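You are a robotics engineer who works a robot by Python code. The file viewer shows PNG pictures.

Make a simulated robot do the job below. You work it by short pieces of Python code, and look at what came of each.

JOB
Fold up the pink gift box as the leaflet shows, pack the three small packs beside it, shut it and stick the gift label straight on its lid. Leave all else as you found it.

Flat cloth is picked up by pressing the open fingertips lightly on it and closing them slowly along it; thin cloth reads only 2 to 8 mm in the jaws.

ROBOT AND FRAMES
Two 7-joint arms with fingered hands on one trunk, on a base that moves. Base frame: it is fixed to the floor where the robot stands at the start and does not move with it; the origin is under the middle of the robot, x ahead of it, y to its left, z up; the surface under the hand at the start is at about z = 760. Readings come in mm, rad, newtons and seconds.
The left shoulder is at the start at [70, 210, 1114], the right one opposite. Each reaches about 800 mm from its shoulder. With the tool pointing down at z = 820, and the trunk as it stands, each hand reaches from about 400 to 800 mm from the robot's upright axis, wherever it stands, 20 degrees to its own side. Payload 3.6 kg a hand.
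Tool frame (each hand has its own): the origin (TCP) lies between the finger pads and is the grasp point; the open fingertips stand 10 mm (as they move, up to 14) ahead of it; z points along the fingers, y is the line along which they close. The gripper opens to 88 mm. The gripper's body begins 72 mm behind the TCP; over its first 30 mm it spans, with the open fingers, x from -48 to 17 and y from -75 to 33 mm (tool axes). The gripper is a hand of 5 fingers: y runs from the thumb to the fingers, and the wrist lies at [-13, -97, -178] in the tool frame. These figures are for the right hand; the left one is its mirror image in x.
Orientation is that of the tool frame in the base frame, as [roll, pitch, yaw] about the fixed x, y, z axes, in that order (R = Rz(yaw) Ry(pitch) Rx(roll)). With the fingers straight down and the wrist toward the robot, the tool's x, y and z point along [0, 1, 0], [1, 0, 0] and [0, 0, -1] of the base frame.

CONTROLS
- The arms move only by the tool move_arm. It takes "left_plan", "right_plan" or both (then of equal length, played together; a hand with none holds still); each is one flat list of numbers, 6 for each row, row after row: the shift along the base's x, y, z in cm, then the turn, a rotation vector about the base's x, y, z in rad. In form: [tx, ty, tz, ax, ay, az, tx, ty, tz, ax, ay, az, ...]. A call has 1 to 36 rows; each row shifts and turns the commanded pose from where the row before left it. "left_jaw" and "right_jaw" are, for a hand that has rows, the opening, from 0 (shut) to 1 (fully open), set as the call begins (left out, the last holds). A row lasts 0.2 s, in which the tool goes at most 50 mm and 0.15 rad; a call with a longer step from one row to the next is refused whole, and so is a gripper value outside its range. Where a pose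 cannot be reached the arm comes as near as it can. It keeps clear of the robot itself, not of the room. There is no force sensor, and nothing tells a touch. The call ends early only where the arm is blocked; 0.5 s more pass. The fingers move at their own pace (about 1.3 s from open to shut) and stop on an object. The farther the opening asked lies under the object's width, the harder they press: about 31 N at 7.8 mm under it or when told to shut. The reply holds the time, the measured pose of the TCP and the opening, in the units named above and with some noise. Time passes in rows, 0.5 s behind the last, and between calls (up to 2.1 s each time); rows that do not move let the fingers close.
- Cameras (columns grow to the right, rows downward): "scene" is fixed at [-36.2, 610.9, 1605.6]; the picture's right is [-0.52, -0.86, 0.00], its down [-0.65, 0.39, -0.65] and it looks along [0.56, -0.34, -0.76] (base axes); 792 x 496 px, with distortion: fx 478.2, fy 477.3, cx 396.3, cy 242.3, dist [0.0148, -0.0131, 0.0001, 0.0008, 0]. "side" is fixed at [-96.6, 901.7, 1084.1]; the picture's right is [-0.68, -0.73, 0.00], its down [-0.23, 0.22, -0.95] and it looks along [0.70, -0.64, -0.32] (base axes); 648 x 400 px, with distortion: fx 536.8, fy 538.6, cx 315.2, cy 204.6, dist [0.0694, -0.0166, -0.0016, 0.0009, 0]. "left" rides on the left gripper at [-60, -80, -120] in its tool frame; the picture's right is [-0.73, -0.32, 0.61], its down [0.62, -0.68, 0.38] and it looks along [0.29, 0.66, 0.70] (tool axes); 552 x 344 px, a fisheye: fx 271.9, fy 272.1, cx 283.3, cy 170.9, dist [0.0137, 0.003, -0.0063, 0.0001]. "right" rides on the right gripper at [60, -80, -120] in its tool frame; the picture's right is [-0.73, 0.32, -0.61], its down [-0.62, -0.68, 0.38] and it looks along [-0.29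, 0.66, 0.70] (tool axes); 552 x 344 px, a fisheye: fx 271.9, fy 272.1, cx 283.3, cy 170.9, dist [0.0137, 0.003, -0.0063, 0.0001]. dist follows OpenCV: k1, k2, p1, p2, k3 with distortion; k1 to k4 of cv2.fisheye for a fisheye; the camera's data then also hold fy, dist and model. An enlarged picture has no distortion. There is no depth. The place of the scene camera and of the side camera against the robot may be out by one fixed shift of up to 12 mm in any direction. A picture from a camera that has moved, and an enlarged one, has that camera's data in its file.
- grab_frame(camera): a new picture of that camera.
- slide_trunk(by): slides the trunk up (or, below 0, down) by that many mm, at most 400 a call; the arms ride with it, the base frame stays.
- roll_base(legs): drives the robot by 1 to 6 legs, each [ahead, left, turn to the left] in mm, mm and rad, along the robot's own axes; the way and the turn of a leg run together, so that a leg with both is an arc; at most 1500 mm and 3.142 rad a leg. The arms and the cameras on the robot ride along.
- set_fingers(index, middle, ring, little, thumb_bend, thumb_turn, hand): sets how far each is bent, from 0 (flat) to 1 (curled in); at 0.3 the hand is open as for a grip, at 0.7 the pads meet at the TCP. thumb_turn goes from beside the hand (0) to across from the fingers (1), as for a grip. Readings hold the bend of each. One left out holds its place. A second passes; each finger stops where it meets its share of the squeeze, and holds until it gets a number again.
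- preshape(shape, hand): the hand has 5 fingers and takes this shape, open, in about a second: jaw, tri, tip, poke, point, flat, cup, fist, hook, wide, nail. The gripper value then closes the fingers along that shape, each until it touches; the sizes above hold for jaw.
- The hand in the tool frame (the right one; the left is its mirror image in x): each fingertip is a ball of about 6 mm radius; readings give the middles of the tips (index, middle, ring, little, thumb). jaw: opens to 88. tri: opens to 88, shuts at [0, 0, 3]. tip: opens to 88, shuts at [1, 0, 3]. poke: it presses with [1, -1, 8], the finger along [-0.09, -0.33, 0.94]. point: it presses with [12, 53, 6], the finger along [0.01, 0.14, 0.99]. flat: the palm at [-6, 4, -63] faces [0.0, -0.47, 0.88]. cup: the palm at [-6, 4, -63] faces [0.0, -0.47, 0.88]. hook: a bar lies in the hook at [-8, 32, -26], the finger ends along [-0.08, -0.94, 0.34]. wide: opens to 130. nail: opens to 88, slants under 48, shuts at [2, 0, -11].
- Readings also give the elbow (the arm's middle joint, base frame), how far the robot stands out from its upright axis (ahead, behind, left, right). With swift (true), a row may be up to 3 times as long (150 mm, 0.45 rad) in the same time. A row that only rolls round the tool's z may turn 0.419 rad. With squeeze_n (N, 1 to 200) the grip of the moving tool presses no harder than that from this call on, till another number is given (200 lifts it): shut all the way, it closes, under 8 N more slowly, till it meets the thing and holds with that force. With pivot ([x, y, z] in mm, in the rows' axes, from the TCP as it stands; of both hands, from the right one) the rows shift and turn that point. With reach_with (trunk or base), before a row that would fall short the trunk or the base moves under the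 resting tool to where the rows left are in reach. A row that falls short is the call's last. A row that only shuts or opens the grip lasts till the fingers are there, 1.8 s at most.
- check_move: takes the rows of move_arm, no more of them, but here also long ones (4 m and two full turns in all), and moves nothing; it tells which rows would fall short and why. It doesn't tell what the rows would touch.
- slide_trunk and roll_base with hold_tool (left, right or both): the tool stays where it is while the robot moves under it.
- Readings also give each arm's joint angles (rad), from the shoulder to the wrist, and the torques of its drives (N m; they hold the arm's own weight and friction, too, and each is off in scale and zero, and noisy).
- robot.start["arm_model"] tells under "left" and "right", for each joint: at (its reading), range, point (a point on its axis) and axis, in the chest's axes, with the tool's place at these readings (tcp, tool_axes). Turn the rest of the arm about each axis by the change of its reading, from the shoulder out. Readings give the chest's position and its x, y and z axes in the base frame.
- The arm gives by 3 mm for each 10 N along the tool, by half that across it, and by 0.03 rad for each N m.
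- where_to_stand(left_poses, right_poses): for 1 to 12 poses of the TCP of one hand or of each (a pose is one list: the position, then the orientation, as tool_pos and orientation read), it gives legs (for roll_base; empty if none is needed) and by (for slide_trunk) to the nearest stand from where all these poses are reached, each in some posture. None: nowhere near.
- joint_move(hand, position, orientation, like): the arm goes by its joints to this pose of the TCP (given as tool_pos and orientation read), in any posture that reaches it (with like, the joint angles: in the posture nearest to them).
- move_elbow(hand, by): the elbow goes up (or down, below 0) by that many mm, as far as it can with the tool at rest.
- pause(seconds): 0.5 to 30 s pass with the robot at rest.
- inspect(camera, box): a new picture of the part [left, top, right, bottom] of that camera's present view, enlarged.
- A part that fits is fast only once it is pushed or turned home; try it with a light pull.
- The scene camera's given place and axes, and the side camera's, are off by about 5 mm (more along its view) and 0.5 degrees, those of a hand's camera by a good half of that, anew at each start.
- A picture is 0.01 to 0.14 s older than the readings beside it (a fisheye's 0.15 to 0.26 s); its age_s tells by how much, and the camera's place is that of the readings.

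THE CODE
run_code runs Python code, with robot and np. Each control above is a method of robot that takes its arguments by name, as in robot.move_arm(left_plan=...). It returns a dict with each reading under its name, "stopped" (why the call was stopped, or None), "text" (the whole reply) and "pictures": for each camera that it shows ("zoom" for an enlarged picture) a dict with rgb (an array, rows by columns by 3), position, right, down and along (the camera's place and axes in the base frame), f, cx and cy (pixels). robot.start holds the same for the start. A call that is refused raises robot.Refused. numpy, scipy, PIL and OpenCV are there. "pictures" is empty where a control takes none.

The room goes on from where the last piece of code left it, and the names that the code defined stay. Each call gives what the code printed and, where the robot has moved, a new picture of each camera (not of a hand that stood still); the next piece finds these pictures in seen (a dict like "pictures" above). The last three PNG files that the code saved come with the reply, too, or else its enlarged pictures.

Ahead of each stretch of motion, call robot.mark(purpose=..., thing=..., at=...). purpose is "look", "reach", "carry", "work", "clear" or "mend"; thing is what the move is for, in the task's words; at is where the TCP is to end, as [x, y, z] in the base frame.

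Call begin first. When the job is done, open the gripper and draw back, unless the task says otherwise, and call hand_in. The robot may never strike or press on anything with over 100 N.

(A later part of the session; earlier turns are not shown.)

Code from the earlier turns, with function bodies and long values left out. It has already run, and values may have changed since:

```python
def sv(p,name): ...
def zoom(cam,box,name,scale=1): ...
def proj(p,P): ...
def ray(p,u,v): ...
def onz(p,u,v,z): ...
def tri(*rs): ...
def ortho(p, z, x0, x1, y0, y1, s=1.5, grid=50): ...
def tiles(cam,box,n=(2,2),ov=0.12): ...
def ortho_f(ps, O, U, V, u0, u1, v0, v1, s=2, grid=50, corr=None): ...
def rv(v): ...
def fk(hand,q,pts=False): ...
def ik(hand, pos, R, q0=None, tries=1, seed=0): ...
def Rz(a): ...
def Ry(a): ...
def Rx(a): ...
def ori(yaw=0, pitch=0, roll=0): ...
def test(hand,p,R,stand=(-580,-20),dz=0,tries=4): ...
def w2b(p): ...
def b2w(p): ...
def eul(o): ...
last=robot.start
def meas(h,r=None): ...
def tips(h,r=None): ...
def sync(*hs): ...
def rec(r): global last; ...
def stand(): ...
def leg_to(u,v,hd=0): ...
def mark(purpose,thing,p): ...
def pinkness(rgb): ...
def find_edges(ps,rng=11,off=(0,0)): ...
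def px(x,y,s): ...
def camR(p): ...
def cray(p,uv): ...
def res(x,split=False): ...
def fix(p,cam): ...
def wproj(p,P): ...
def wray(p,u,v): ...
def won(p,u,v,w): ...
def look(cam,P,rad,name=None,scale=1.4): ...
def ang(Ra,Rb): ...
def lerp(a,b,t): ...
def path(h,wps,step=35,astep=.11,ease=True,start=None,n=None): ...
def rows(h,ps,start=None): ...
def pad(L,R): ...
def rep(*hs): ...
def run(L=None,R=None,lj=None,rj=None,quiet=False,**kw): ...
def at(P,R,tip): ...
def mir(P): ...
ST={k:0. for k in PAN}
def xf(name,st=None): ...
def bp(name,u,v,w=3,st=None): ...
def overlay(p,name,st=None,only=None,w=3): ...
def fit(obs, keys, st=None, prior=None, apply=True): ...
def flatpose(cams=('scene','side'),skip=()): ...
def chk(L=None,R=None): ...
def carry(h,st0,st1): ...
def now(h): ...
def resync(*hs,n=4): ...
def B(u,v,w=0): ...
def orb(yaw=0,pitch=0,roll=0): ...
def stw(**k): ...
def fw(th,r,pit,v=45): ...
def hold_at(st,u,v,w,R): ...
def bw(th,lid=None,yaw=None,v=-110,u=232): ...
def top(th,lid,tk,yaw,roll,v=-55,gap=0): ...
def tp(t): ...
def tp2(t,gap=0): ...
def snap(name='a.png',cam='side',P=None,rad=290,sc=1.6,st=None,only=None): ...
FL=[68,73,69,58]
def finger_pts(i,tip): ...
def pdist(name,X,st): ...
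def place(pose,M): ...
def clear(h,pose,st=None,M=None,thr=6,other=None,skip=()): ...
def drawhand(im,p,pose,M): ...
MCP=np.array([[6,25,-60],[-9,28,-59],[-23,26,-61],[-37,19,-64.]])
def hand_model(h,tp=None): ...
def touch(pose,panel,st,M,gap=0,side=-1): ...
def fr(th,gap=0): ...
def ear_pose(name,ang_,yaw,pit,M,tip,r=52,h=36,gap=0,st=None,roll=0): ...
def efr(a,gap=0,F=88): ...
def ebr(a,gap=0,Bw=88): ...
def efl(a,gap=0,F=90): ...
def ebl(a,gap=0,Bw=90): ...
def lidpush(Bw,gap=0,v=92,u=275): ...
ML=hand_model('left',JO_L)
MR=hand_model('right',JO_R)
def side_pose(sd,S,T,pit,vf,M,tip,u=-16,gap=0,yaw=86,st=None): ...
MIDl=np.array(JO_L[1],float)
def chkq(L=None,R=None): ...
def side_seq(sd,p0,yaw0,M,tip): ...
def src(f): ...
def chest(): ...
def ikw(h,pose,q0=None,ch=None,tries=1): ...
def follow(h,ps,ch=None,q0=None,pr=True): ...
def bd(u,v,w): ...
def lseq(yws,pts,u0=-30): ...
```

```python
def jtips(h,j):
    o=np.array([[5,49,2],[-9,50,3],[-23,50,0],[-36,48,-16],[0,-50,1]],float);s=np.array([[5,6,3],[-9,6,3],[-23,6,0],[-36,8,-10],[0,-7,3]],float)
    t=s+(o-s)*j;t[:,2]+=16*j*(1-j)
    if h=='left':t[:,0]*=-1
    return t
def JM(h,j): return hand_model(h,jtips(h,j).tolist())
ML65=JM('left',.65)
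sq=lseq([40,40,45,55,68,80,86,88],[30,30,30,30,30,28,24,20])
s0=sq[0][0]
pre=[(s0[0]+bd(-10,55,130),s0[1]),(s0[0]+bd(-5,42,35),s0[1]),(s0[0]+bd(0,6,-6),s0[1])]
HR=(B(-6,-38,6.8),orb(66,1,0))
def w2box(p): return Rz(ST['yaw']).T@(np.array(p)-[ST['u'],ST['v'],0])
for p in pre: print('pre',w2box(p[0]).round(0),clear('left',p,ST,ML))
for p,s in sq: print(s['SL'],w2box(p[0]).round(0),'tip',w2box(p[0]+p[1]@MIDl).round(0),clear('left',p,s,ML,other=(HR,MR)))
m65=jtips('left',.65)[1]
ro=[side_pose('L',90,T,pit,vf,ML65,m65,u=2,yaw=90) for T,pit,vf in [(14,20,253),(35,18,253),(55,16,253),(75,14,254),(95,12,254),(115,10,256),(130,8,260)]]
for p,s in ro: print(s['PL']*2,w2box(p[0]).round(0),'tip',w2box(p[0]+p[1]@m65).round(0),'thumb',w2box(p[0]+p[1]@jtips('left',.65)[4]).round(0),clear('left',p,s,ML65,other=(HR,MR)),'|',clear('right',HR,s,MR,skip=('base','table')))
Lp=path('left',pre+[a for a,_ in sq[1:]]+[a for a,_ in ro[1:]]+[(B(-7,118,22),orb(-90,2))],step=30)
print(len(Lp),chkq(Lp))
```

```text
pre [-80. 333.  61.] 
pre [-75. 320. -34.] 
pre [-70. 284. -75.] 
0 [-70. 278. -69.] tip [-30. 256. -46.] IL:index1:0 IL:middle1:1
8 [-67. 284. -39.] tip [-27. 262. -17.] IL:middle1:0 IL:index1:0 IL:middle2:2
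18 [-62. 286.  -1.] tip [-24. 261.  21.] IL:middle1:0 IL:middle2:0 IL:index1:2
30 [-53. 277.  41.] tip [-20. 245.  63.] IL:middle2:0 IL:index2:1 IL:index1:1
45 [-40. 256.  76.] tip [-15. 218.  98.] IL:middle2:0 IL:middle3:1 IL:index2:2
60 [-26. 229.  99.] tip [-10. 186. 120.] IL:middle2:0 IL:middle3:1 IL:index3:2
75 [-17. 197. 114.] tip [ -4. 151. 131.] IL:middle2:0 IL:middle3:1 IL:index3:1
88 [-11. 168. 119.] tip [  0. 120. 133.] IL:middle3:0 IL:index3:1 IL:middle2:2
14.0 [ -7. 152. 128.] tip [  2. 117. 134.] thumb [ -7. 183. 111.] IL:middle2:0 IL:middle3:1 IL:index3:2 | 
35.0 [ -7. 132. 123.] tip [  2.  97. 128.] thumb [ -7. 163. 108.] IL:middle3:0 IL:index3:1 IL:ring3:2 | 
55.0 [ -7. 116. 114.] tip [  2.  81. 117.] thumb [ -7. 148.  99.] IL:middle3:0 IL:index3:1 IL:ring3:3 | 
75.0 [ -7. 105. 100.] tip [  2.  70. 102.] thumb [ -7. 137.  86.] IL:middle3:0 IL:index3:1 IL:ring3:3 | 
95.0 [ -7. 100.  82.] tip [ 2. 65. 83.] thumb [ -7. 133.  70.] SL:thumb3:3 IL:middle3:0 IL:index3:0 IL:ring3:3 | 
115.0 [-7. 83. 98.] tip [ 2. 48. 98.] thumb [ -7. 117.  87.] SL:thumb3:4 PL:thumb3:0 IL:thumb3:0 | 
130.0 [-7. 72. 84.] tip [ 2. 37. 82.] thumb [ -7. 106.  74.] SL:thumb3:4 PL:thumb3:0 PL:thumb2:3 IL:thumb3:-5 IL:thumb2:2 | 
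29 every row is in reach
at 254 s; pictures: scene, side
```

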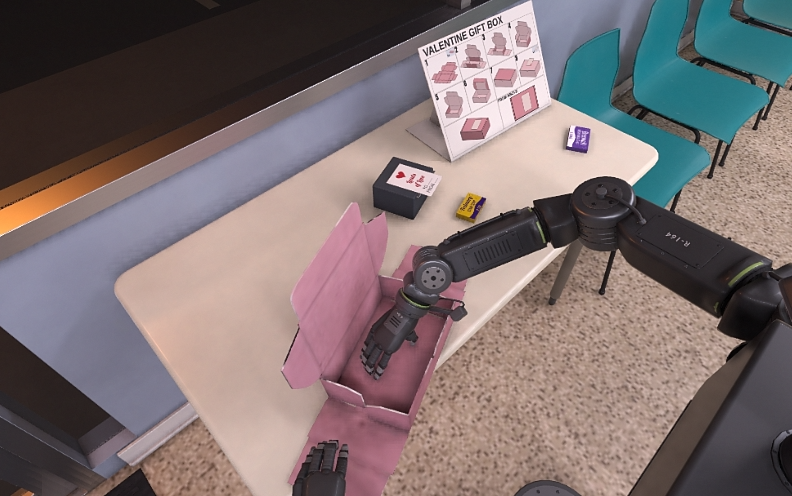

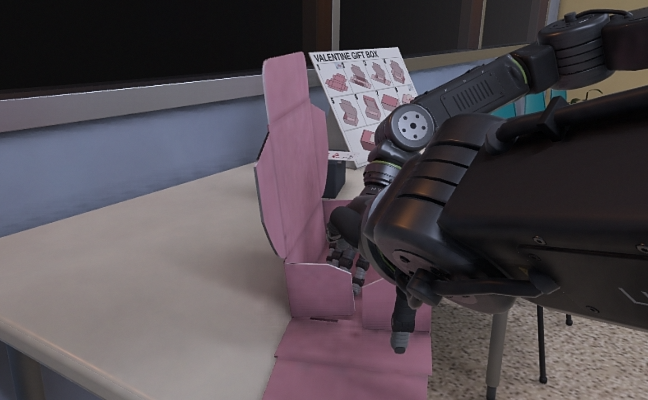

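```python
mark('reach','left side flap of the pink gift box',B(-60,300,-50))
r=rec(robot.preshape(shape='wide',hand='left'))
rep('left')
WO_L=np.array(last['left_fingertips']);MLW=hand_model('left',WO_L.tolist())
print(MCP,FL)
print([np.round(p,0).tolist() for p in finger_pts(1,WO_L[1]*[-1,1,1])])
def lseq(yws,pts,u0=-25,M=None,tip=None,vfs=(250,250,250,250,250,251,252,253)):
    seq=[(0,0),(8,3),(18,8),(30,12),(45,14),(60,14),(75,14),(88,14)]
    return [side_pose('L',S,T,pit,vf,M or MLW,WO_L[1] if tip is None else tip,u=np.interp(S,[0,88],[u0,0]),yaw=yw) for (S,T),vf,yw,pit in zip(seq,vfs,yws,pts)]
sq=lseq([42,42,47,56,68,80,86,88],[32,32,32,31,30,28,24,20])
for p,s in sq: print(s['SL'],w2box(p[0]).round(0),'tip',w2box(p[0]+p[1]@WO_L[1]).round(0),clear('left',p,s,MLW,other=(HR,MR)))
s0=sq[0][0]
pre=[(s0[0]+bd(-10,52,120),s0[1]),(s0[0]+bd(-5,45,12),s0[1]),(s0[0]+bd(0,4,-7),s0[1])]
Lp=path('left',pre+[a for a,_ in sq[1:]],step=30)
print(len(Lp),chkq(Lp))
for p in Lp[:11]: print(w2box(p[0]).round(0),clear('left',p,ST,MLW,thr=10))
```

```text
left pos [-244.2  262.9  128.6] err [-0.2 -1.1 -0. ] aerr [-0.  -0.1 -0. ] w 122.2 q [ 1.57  1.76 -1.96  2.29  2.11 -0.29 -0.9 ] tq [2.95, 0.08, 5.5, 2.05, 0.17, 0.43, 0.02]
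   tips(tool) [[-5.1, 69.8, -9.1], [9.2, 71.0, -11.3], [22.8, 69.6, -12.7], [37.7, 62.7, -28.8], [1.7, -69.8, -12.8]] bend [0.12, 0.16, 0.13, 0.03, 0.0, 1.0]
   tips(W) [[-206.7, 216.5, 166.3], [-196.2, 226.3, 168.8], [-187.7, 237.1, 169.4], [-186.0, 256.8, 181.1], [-290.6, 313.6, 110.8]]
[[  6.  25. -60.]
 [ -9.  28. -59.]
 [-23.  26. -61.]
 [-37.  19. -64.]] [68, 73, 69, 58]
[[-9.0, 28.0, -59.0], [-9.0, 62.0, -46.0], [-9.0, 72.0, -25.0], [-9.0, 71.0, -11.0]]
0 [-71. 279. -79.] tip [-25. 250. -32.] IL:middle1:0 IL:middle2:0 IL:ring1:5
8 [-69. 283. -54.] tip [-23. 254.  -7.] IL:middle1:0 IL:middle2:0
18 [-64. 284. -20.] tip [-20. 251.  28.] IL:middle1:0 IL:middle2:0 IL:middle3:6
30 [-55. 277.  18.] tip [-16. 236.  64.] IL:middle2:0 IL:middle3:1 IL:middle1:2
45 [-42. 260.  49.] tip [-12. 212.  94.] IL:index3:0 IL:middle2:1 IL:middle3:1
60 [-27. 238.  73.] tip [ -8. 183. 116.] IL:index3:0 IL:middle3:2 IL:middle2:3
75 [-17. 210.  90.] tip [ -4. 151. 129.] IL:index3:0 IL:middle3:1 IL:ring3:4
88 [-11. 183.  99.] tip [  0. 121. 134.] IL:index3:0 IL:middle3:1 IL:ring3:3
21 every row is in reach
[-35. 276. 119.] 
[-46. 289. 101.] 
[-57. 302.  83.] 
[-68. 315.  64.] 
[-79. 328.  46.] 
[-80. 330.  19.] 
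[-79. 328.  -9.] 
[-78. 326. -38.] IL:index3:4
[-76. 324. -67.] 
[-73. 298. -79.] IL:middle1:4 IL:middle2:4
[-71. 283. -73.] IL:middle1:-6 IL:middle2:-6 IL:ring1:2
at 256 s; pictures: scene, left, side
```

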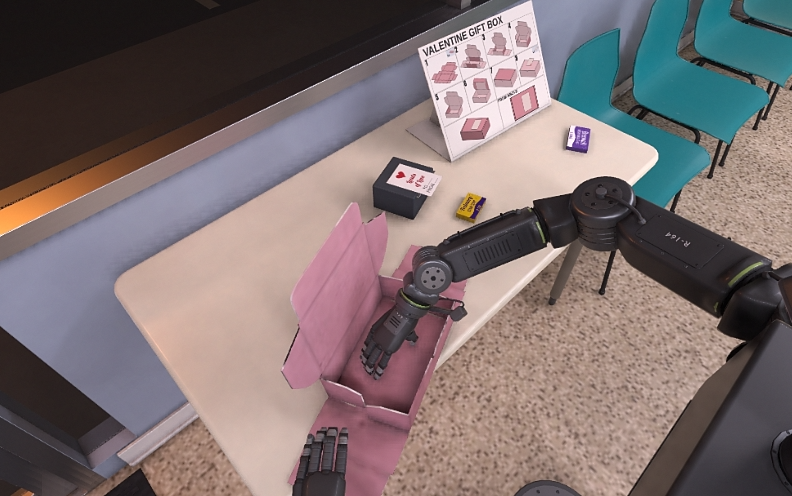

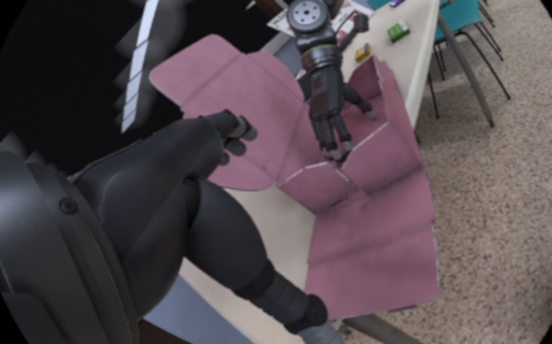

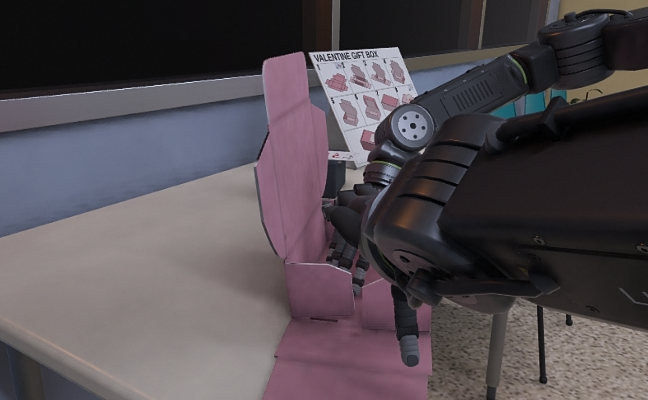

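```python
sq=lseq([42,42,47,56,68,80,86,88],[32,32,32,31,30,28,24,20],vfs=(234,234,236,240,246,250,252,253))
for p,s in sq: print(s['SL'],w2box(p[0]).round(0),'tip',w2box(p[0]+p[1]@WO_L[1]).round(0),clear('left',p,s,MLW,other=(HR,MR)))
s0=sq[0][0]
pre=[(s0[0]+bd(-8,72,110),s0[1]),(s0[0]+bd(-8,74,25),s0[1]),(s0[0]+bd(-5,52,-6),s0[1]),(s0[0]+bd(0,8,-10),s0[1])]
La=path('left',pre,step=32)
Lb=path('left',[a for a,_ in sq[1:]],step=24,start=La[-1])
print(len(La),len(Lb),chkq(La+Lb))
for p in La: print(w2box(p[0]).round(0),clear('left',p,ST,MLW,thr=14))
Ra=path('right',[(B(-6,4,18),HR[1]),(B(-6,-34,18),HR[1]),HR],step=16)
print(len(Ra),[clear('right',p,ST,MR,skip=('base','table'),thr=10) for p in Ra])
print(chkq(La+Lb,Ra))
```

```text
0 [-71. 263. -79.] tip [-25. 234. -32.] IL:middle1:0 IL:middle2:0 IL:ring1:5
8 [-69. 268. -57.] tip [-23. 238. -10.] IL:middle1:0 IL:middle2:0
18 [-64. 272. -26.] tip [-20. 238.  21.] IL:middle1:0 IL:middle2:0 IL:middle3:6
30 [-55. 269.  11.] tip [-16. 229.  57.] IL:middle2:0 IL:middle3:1 IL:middle1:1
45 [-42. 258.  46.] tip [-12. 210.  91.] IL:index3:0 IL:middle2:1 IL:middle3:1
60 [-27. 238.  72.] tip [ -8. 183. 115.] IL:index3:0 IL:middle3:2 IL:middle2:3
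75 [-17. 210.  90.] tip [ -4. 151. 129.] IL:index3:0 IL:middle3:1 IL:ring3:4
88 [-11. 183.  99.] tip [  0. 121. 134.] IL:index3:0 IL:middle3:1 IL:ring3:3
11 12 every row is in reach
[-35. 277. 118.] 
[-46. 291.  97.] 
[-56. 305.  76.] 
[-67. 319.  56.] 
[-78. 333.  35.] 
[-79. 336.   5.] 
[-79. 337. -26.] 
[-79. 335. -57.] 
[-77. 317. -83.] 
[-73. 287. -88.] IL:middle1:9 IL:middle2:9
[-71. 271. -89.] IL:middle1:10 IL:middle2:10
5 ['', '', '', '', '']
every row is in reach
at 259 s; pictures: scene, side
```

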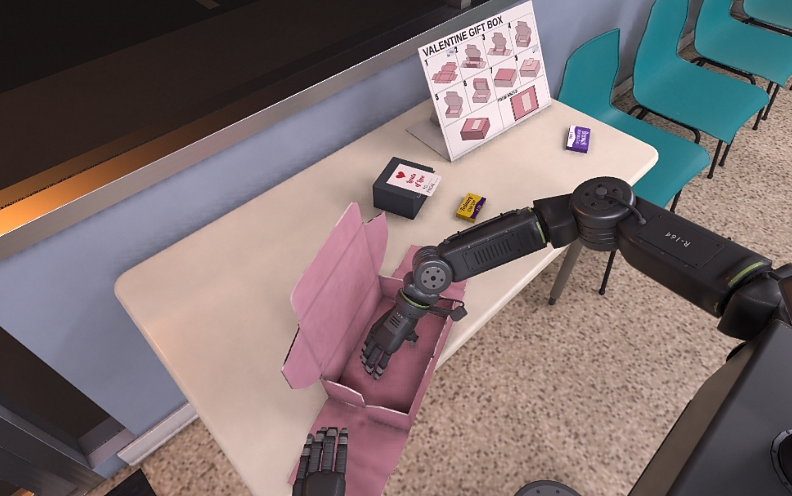

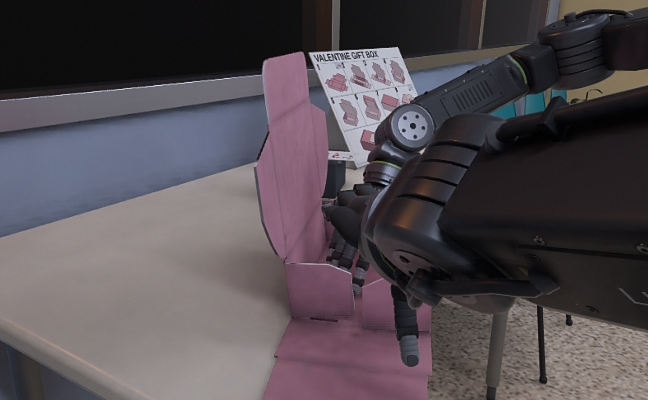

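```python
mark('reach','left side flap of the pink gift box',La[-1][0])
r=run(La,Ra)
snap('a.png','side',P=B(0,170,20),rad=300,sc=1.5)
snap('b.png','scene',P=B(0,100,20),rad=330,sc=1.5)
```

```text
left pos [-283.1  245.8  -87.3] err [-0.1 -2.8  1.7] aerr [ 0.1 -0.3  0.3] w 129.2 q [ 0.83  1.18 -2.17  1.97  1.92  1.04 -0.78] tq [4.96, 4.68, 2.48, 3.47, -0.42, 0.5, 0.02]
   tips(tool) [[-5.2, 69.9, -12.2], [9.1, 71.1, -10.6], [22.7, 70.6, -15.5], [38.0, 63.0, -30.2], [-0.2, -71.6, -13.0]] bend [0.13, 0.15, 0.12, 0.0, 0.0, 1.0]
   tips(W) [[-234.7, 224.6, -39.7], [-228.5, 237.6, -40.3], [-227.2, 251.5, -36.4], [-236.2, 270.4, -28.0], [-347.4, 266.3, -114.5]]
right pos [-97.9  -8.7  11.3] err [-0.3 -1.1  4.5] aerr [ 0.5 -0.4  0.2] w 80.9 q [ 1.36  0.4  -1.79  1.26  2.06 -0.75 -1.01] tq [10.8, 1.26, 2.54, -2.77, -0.87, 0.36, 0.0]
   tips(tool) [[5.1, 48.6, 1.8], [-9.5, 50.8, 2.8], [-23.6, 50.8, -0.4], [-35.8, 48.5, -15.6], [0.4, -50.9, 1.1]] bend [0.3, 0.29, 0.3, 0.3, 0.38, 0.96]
   tips(W) [[-103.1, 39.9, 10.8], [-88.5, 42.1, 9.9], [-74.4, 42.1, 13.2], [-62.3, 39.4, 28.5], [-98.2, -59.6, 8.9]]
at 262 s; pictures: scene, right, left, side, a.png, b.png
```

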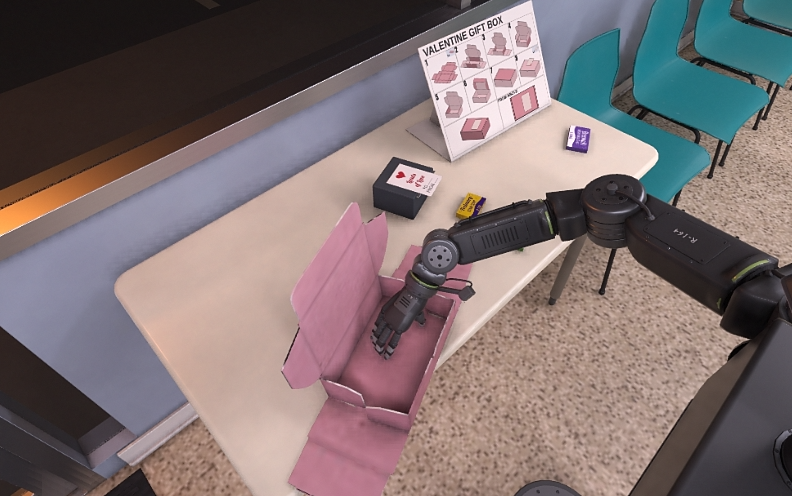

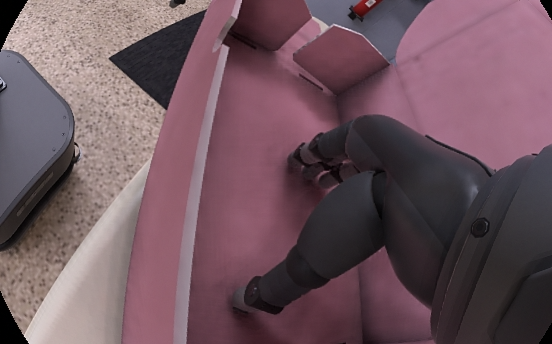

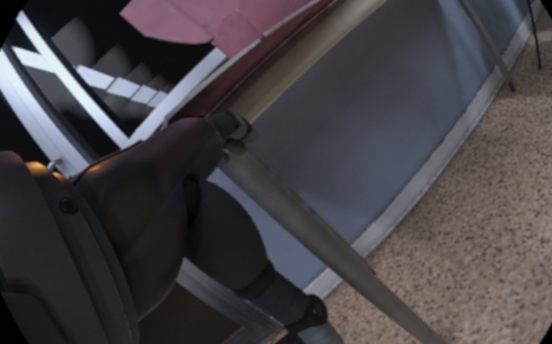

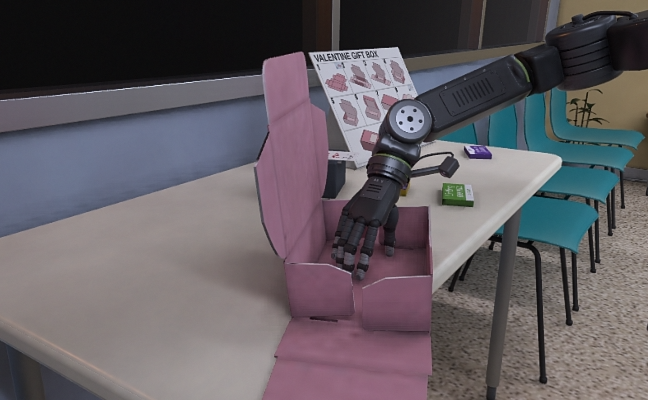

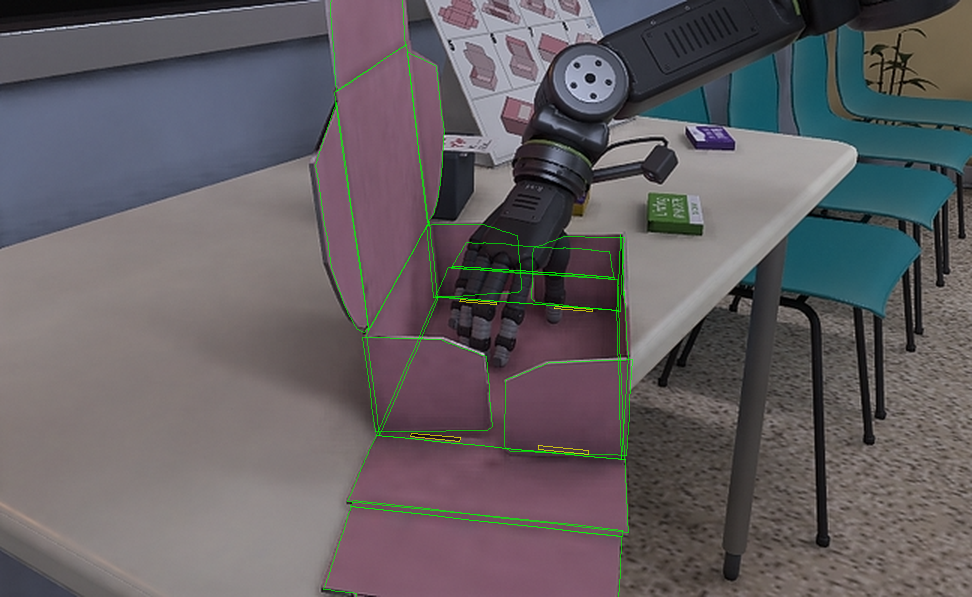

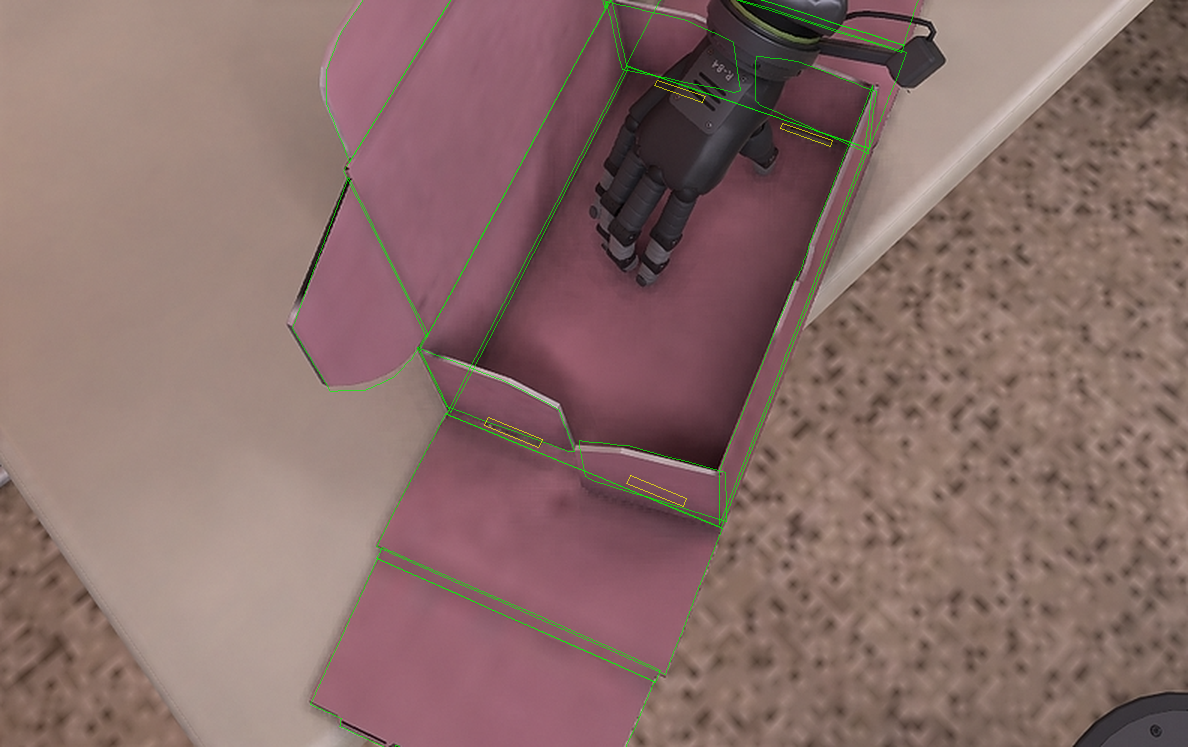

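```python
resync('left',n=1)
Lb=path('left',[a for a,_ in sq[1:]],step=22)
print(len(Lb),chkq(Lb))
mark('work','left side wall of the pink gift box',Lb[-1][0])
r=run(Lb)
s1=stw(SL=88,PL=7,IL=7)
snap('a.png','side',P=B(0,120,80),rad=300,sc=1.5,st=s1)
snap('b.png','scene',P=B(0,100,60),rad=330,sc=1.5,st=s1)
snap('c.png','right',P=B(0,110,60),rad=200,sc=1.5,st=s1)
```

```text
13 every row is in reach
left pos [-193.7  195.1   97.7] err [-1.3  2.5 -0.9] aerr [-0.1  0.2 -0.1] w 129.7 q [ 1.65  1.31 -2.09  2.04 -0.77  0.36  1.98] tq [7.98, -1.61, 5.99, 1.81, 0.16, -0.41, 0.08]
   tips(tool) [[-4.8, 71.5, -12.7], [10.4, 70.3, -11.1], [22.7, 70.6, -15.5], [37.8, 65.2, -30.9], [-0.2, -71.6, -13.0]] bend [0.12, 0.15, 0.12, 0.0, 0.0, 1.0]
   tips(W) [[-170.5, 136.5, 134.1], [-157.1, 143.6, 132.1], [-146.5, 150.1, 136.3], [-137.4, 166.0, 148.9], [-225.2, 259.5, 85.5]]
at 268 s; pictures: scene, right, left, side, a.png, b.png, c.png
```

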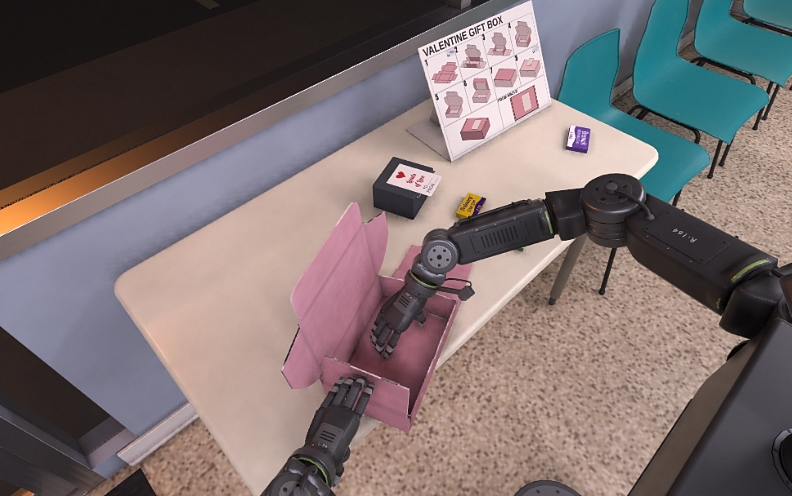

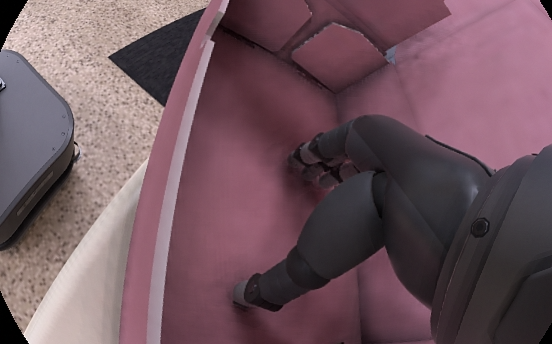

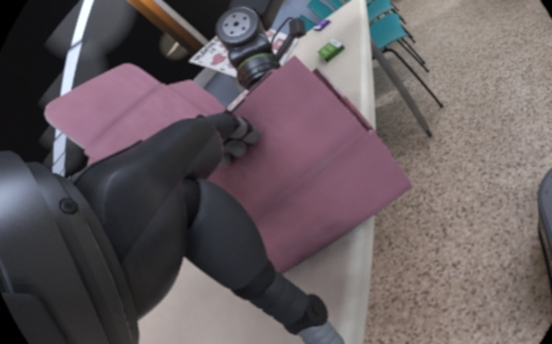

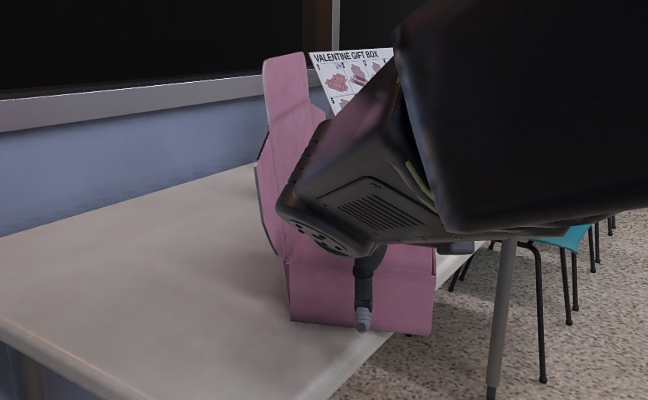

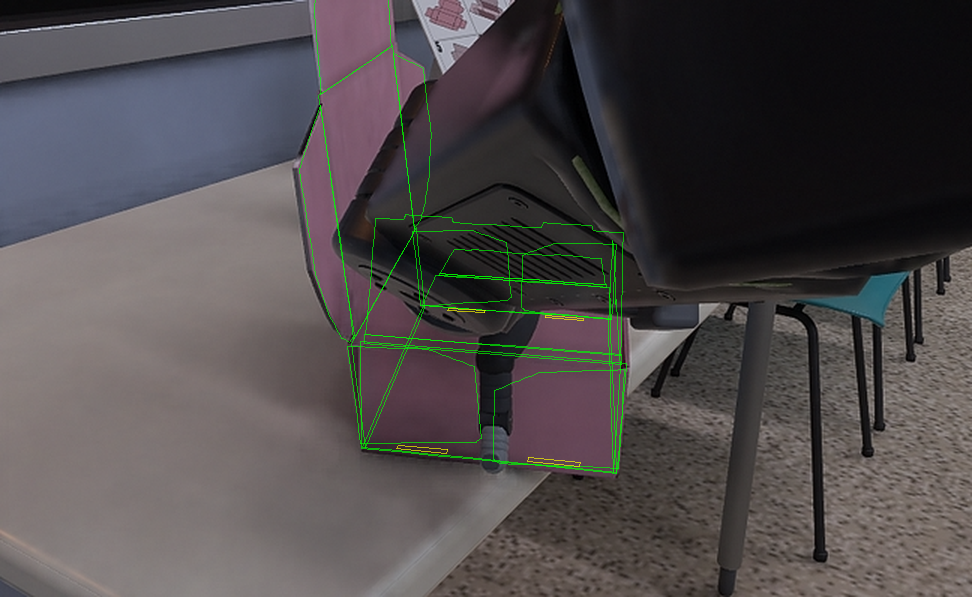

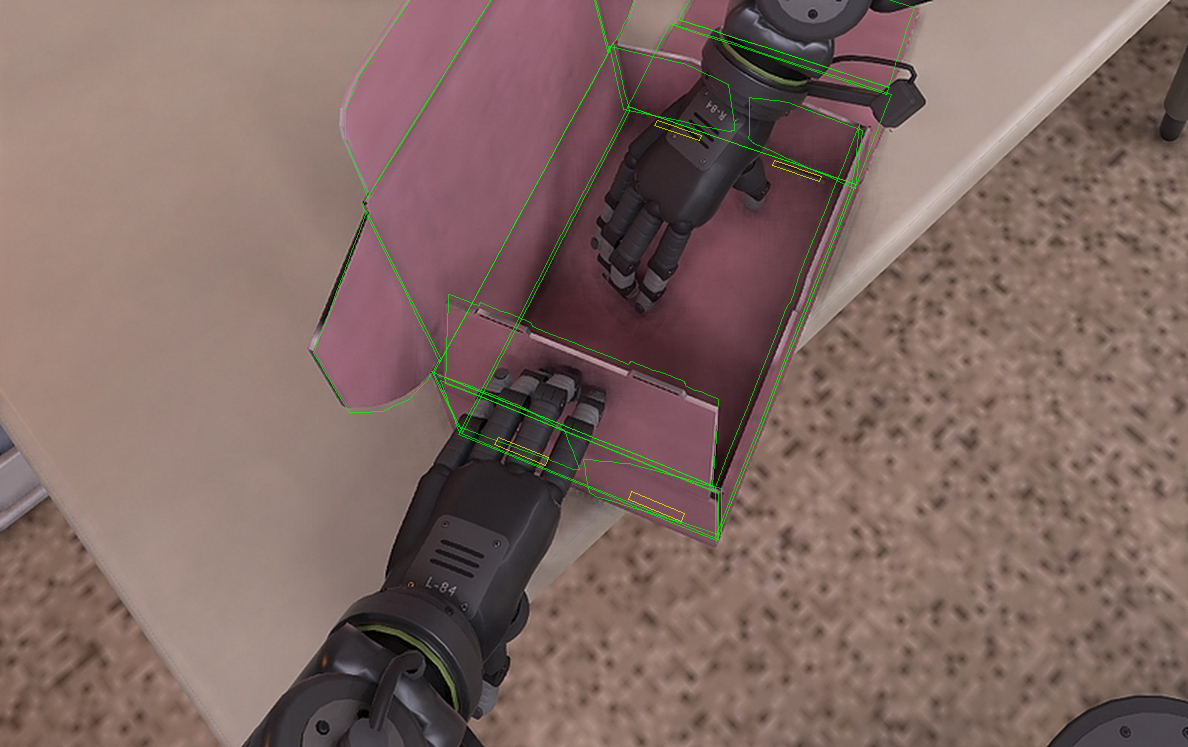

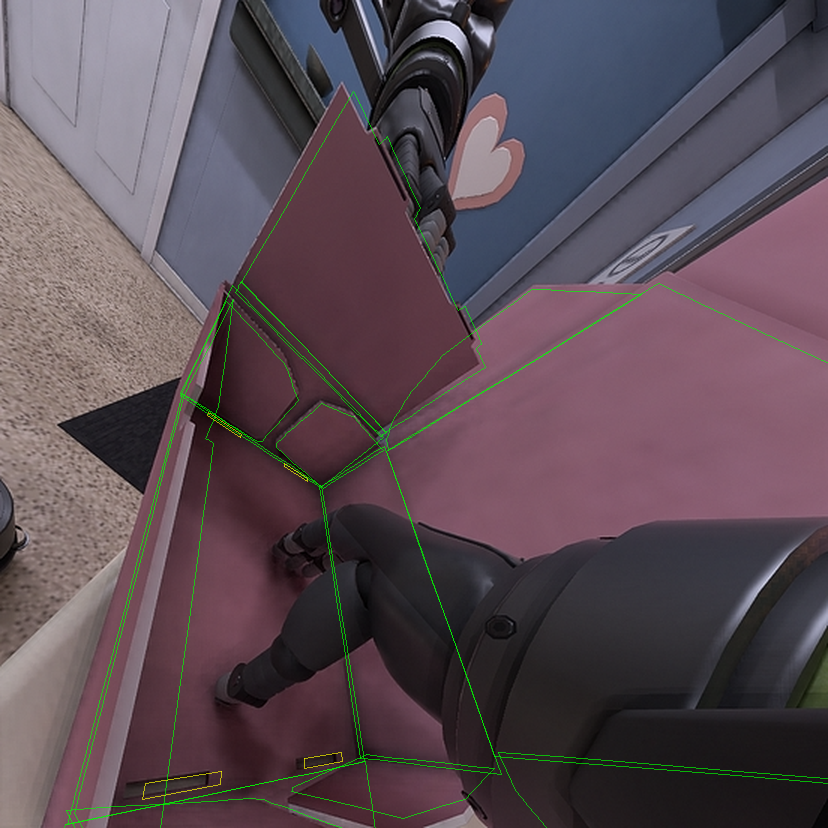

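```python
def wtips(h,wd):
    W_=[0,44,57,88,130]
    T_=[jtips('right',0),jtips('right',.5),jtips('right',.65),jtips('right',1),np.array([[5,71,-12],[-9,71,-11],[-23,70.6,-15],[-38,64,-30],[0,-71.5,-13]])]
    t=np.array([[np.interp(wd,W_,[T[i,j] for T in T_]) for j in range(3)] for i in range(5)])
    if h=='left':t[:,0]*=-1
    return t
def WM(h,wd): return hand_model(h,wtips(h,wd).tolist())
ro=[side_pose('L',90,T,pit,vf,WM('left',wd),wtips('left',wd)[1],u=2,yaw=89) for T,pit,vf,wd in [(14,20,250,112),(22,19,250,96),(32,18,250,82),(43,17,251,69),(55,16,252,62),(66,15,253,62),(77,14,254,62),(88,13,255,62)]]
M62=WM('left',62)
Lc=[a for a,_ in ro]+[(B(-7,100,w),orb(-89,p)) for w,p in [(76,11),(64,9),(54,7),(48,6)]]
for p,s in ro: print(s['PL']*2,w2box(p[0]).round(0),clear('left',p,s,M62,other=(HR,MR)))
for p in Lc[-4:]: print([w2box(p[0]+p[1]@t).round(0) for t in wtips('left',62)[[1,4]]],clear('left',p,stw(SL=90,PL=60,IL=60),M62,other=(HR,MR),skip=('IL',)))
print(chkq(Lc))
mark('work','left inner flap of the pink gift box',Lc[-1][0])
r=run(Lc,lj=62/130,squeeze_n=25)
s1=stw(SL=90,PL=63,IL=63)
snap('b.png','scene',P=B(0,100,60),rad=220,sc=1.3,st=s1)
snap('c.png','right',P=B(0,100,50),rad=130,sc=1.5,st=s1)
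snap('a.png','left',P=B(0,100,50),rad=130,sc=1.5,st=s1)
```

```text
14.0 [ -8. 173. 104.] 
22.0 [ -8. 160. 112.] 
32.0 [ -8. 147. 115.] IL:middle3:5 IL:index3:5
43.0 [ -8. 132. 116.] IL:middle3:1 IL:index3:2 IL:ring3:4
55.0 [ -8. 119. 112.] IL:middle3:0 IL:index3:1 IL:ring3:3
66.0 [ -8. 112. 105.] IL:middle3:0 IL:index3:1 IL:ring3:3
77.0 [ -8. 106.  97.] IL:middle3:0 IL:index3:1 IL:ring3:3
88.0 [ -8. 102.  87.] IL:middle3:0 IL:index3:1 IL:ring3:3
[array([ 3., 63., 77.]), array([ -8., 136.,  64.])] eFL:thumb3:6
[array([ 3., 63., 64.]), array([ -8., 136.,  54.])] eFL:thumb3:2
[array([ 3., 63., 53.]), array([ -8., 137.,  45.])] eFL:thumb3:3
[array([ 3., 63., 46.]), array([ -8., 137.,  39.])] eFL:thumb3:3
every row is in reach
left pos [-153.6  116.2   47.2] err [ 0.9 -1.9 -0.8] aerr [-0.3  0.1 -0.3] w 61.1 q [ 1.87  0.74 -2.46  1.89 -0.96  0.13  2.47] tq [10.59, -2.04, 4.19, 0.18, -0.04, -0.15, 0.04]
   tips(tool) [[-4.8, 37.1, 3.0], [8.7, 37.7, 2.5], [23.7, 36.8, -0.4], [35.5, 39.1, -10.5], [0.2, -37.8, 1.4]] bend [0.41, 0.41, 0.42, 0.42, 0.43, 0.99]
   tips(W) [[-142.5, 80.3, 48.3], [-130.0, 85.5, 48.8], [-116.8, 92.8, 51.5], [-105.6, 96.7, 61.8], [-169.1, 150.3, 41.7]]
at 275 s; pictures: scene, left, side, b.png, c.png, a.png
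```

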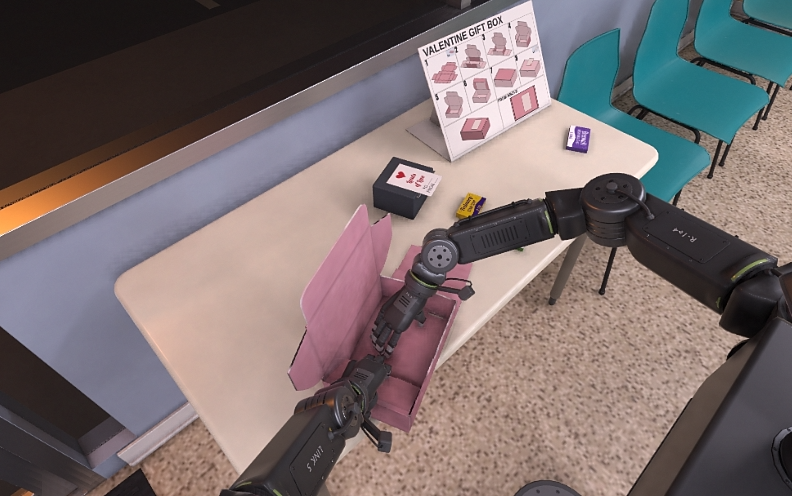

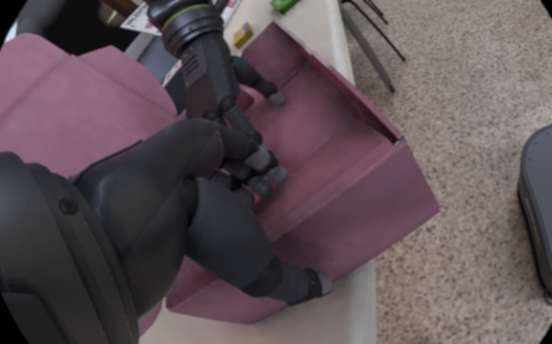

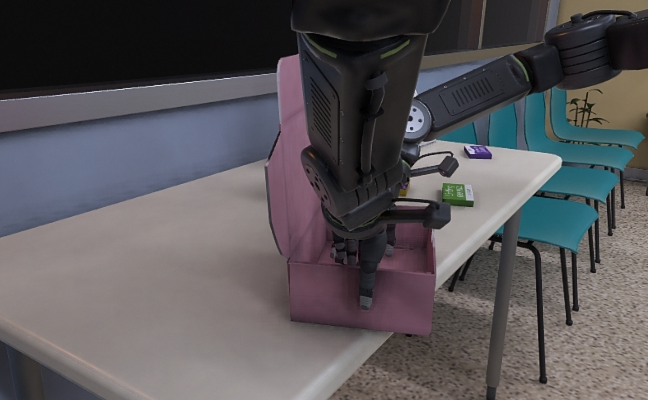

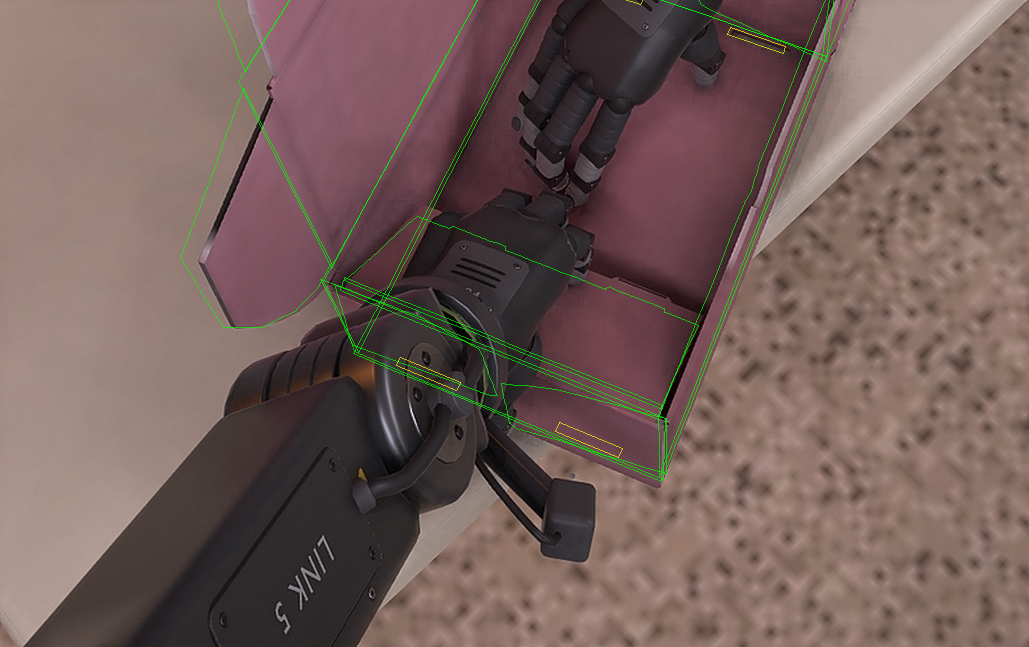

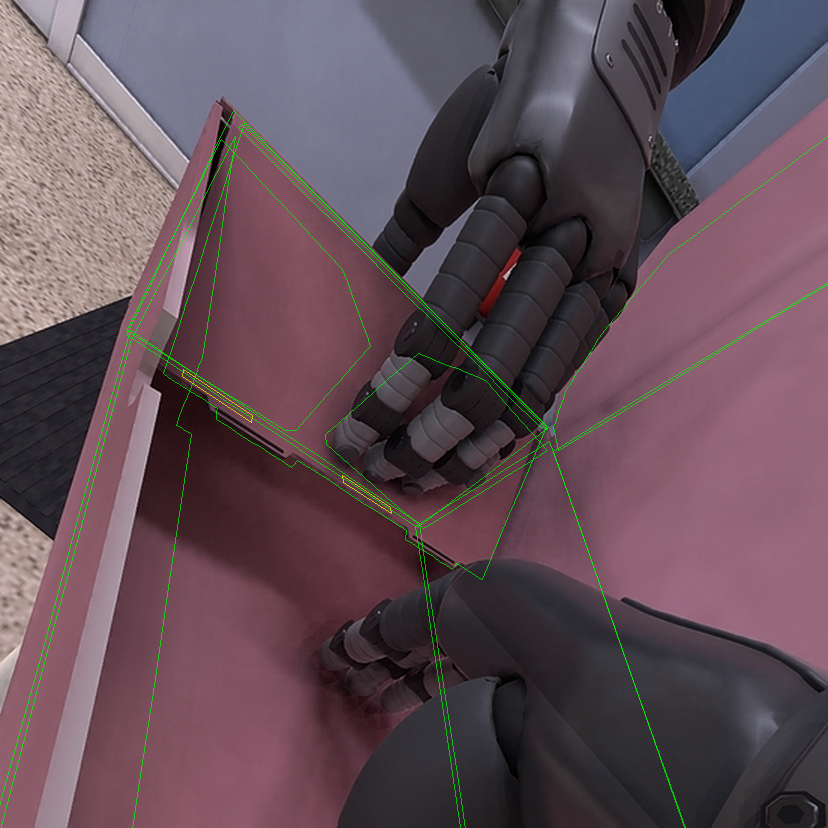

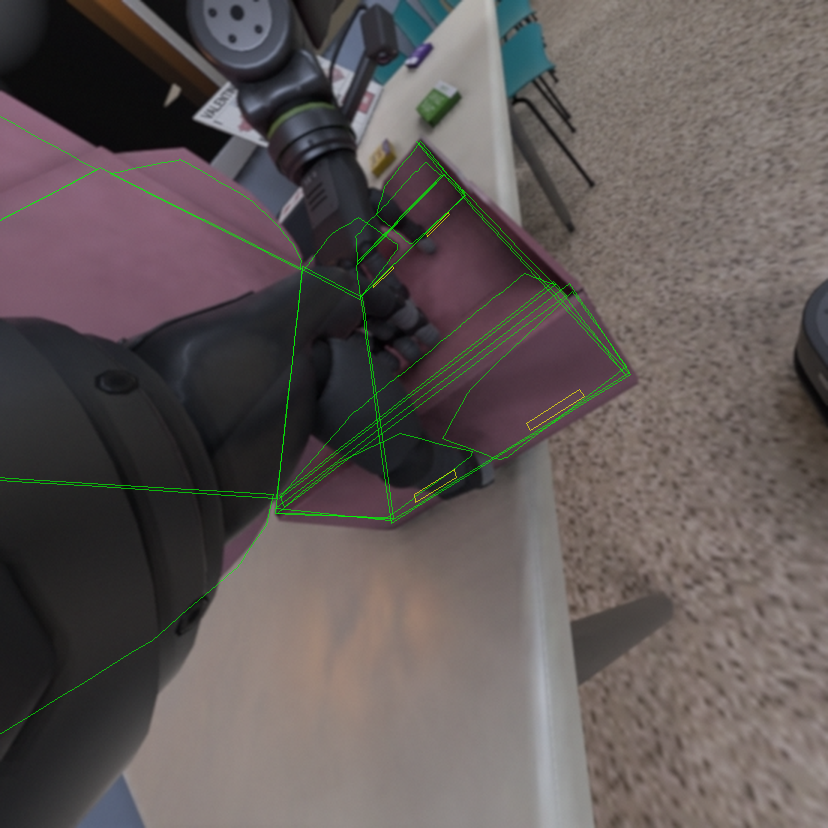

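```python
Ld=[(B(-7,v,w),orb(-89,p)) for v,w,p in [(111,42,5),(117,36,4),(120,31,3),(121,28,2),(121,27,2),(121,27,2)]]
print(chkq(Ld))
mark('work','left inner flap of the pink gift box',Ld[-1][0])
r=run(Ld,lj=0,squeeze_n=25)
s1=stw(SL=90,PL=90,IL=90)
snap('b.png','scene',P=B(0,100,60),rad=220,sc=1.3,st=s1)
look('right',B(0,110,30),110,'c.png',1.5)
look('left',B(-20,110,40),110,'a.png',1.5)
```

```text
every row is in reach
left pos [-163.5  136.1   26.6] err [-0.4 -1.1 -0.4] aerr [-0.1  0.  -0.3] w 50.3 q [ 1.88  0.72 -2.53  1.87 -0.97  0.13  2.48] tq [10.52, -1.7, 3.6, 0.45, 0.07, 0.17, 0.11]
   tips(tool) [[-5.2, 39.9, 4.4], [10.6, 37.3, 2.5], [22.8, 35.7, -0.6], [35.7, 29.7, -11.3], [-0.1, -19.8, 2.4]] bend [0.39, 0.41, 0.44, 0.51, 0.51, 1.0]
   tips(W) [[-151.5, 97.6, 23.7], [-138.2, 106.6, 25.4], [-127.9, 113.2, 28.5], [-118.8, 124.4, 38.9], [-171.8, 154.0, 23.5]]
at 281 s; pictures: scene, left, side, b.png, c.png, a.png
```

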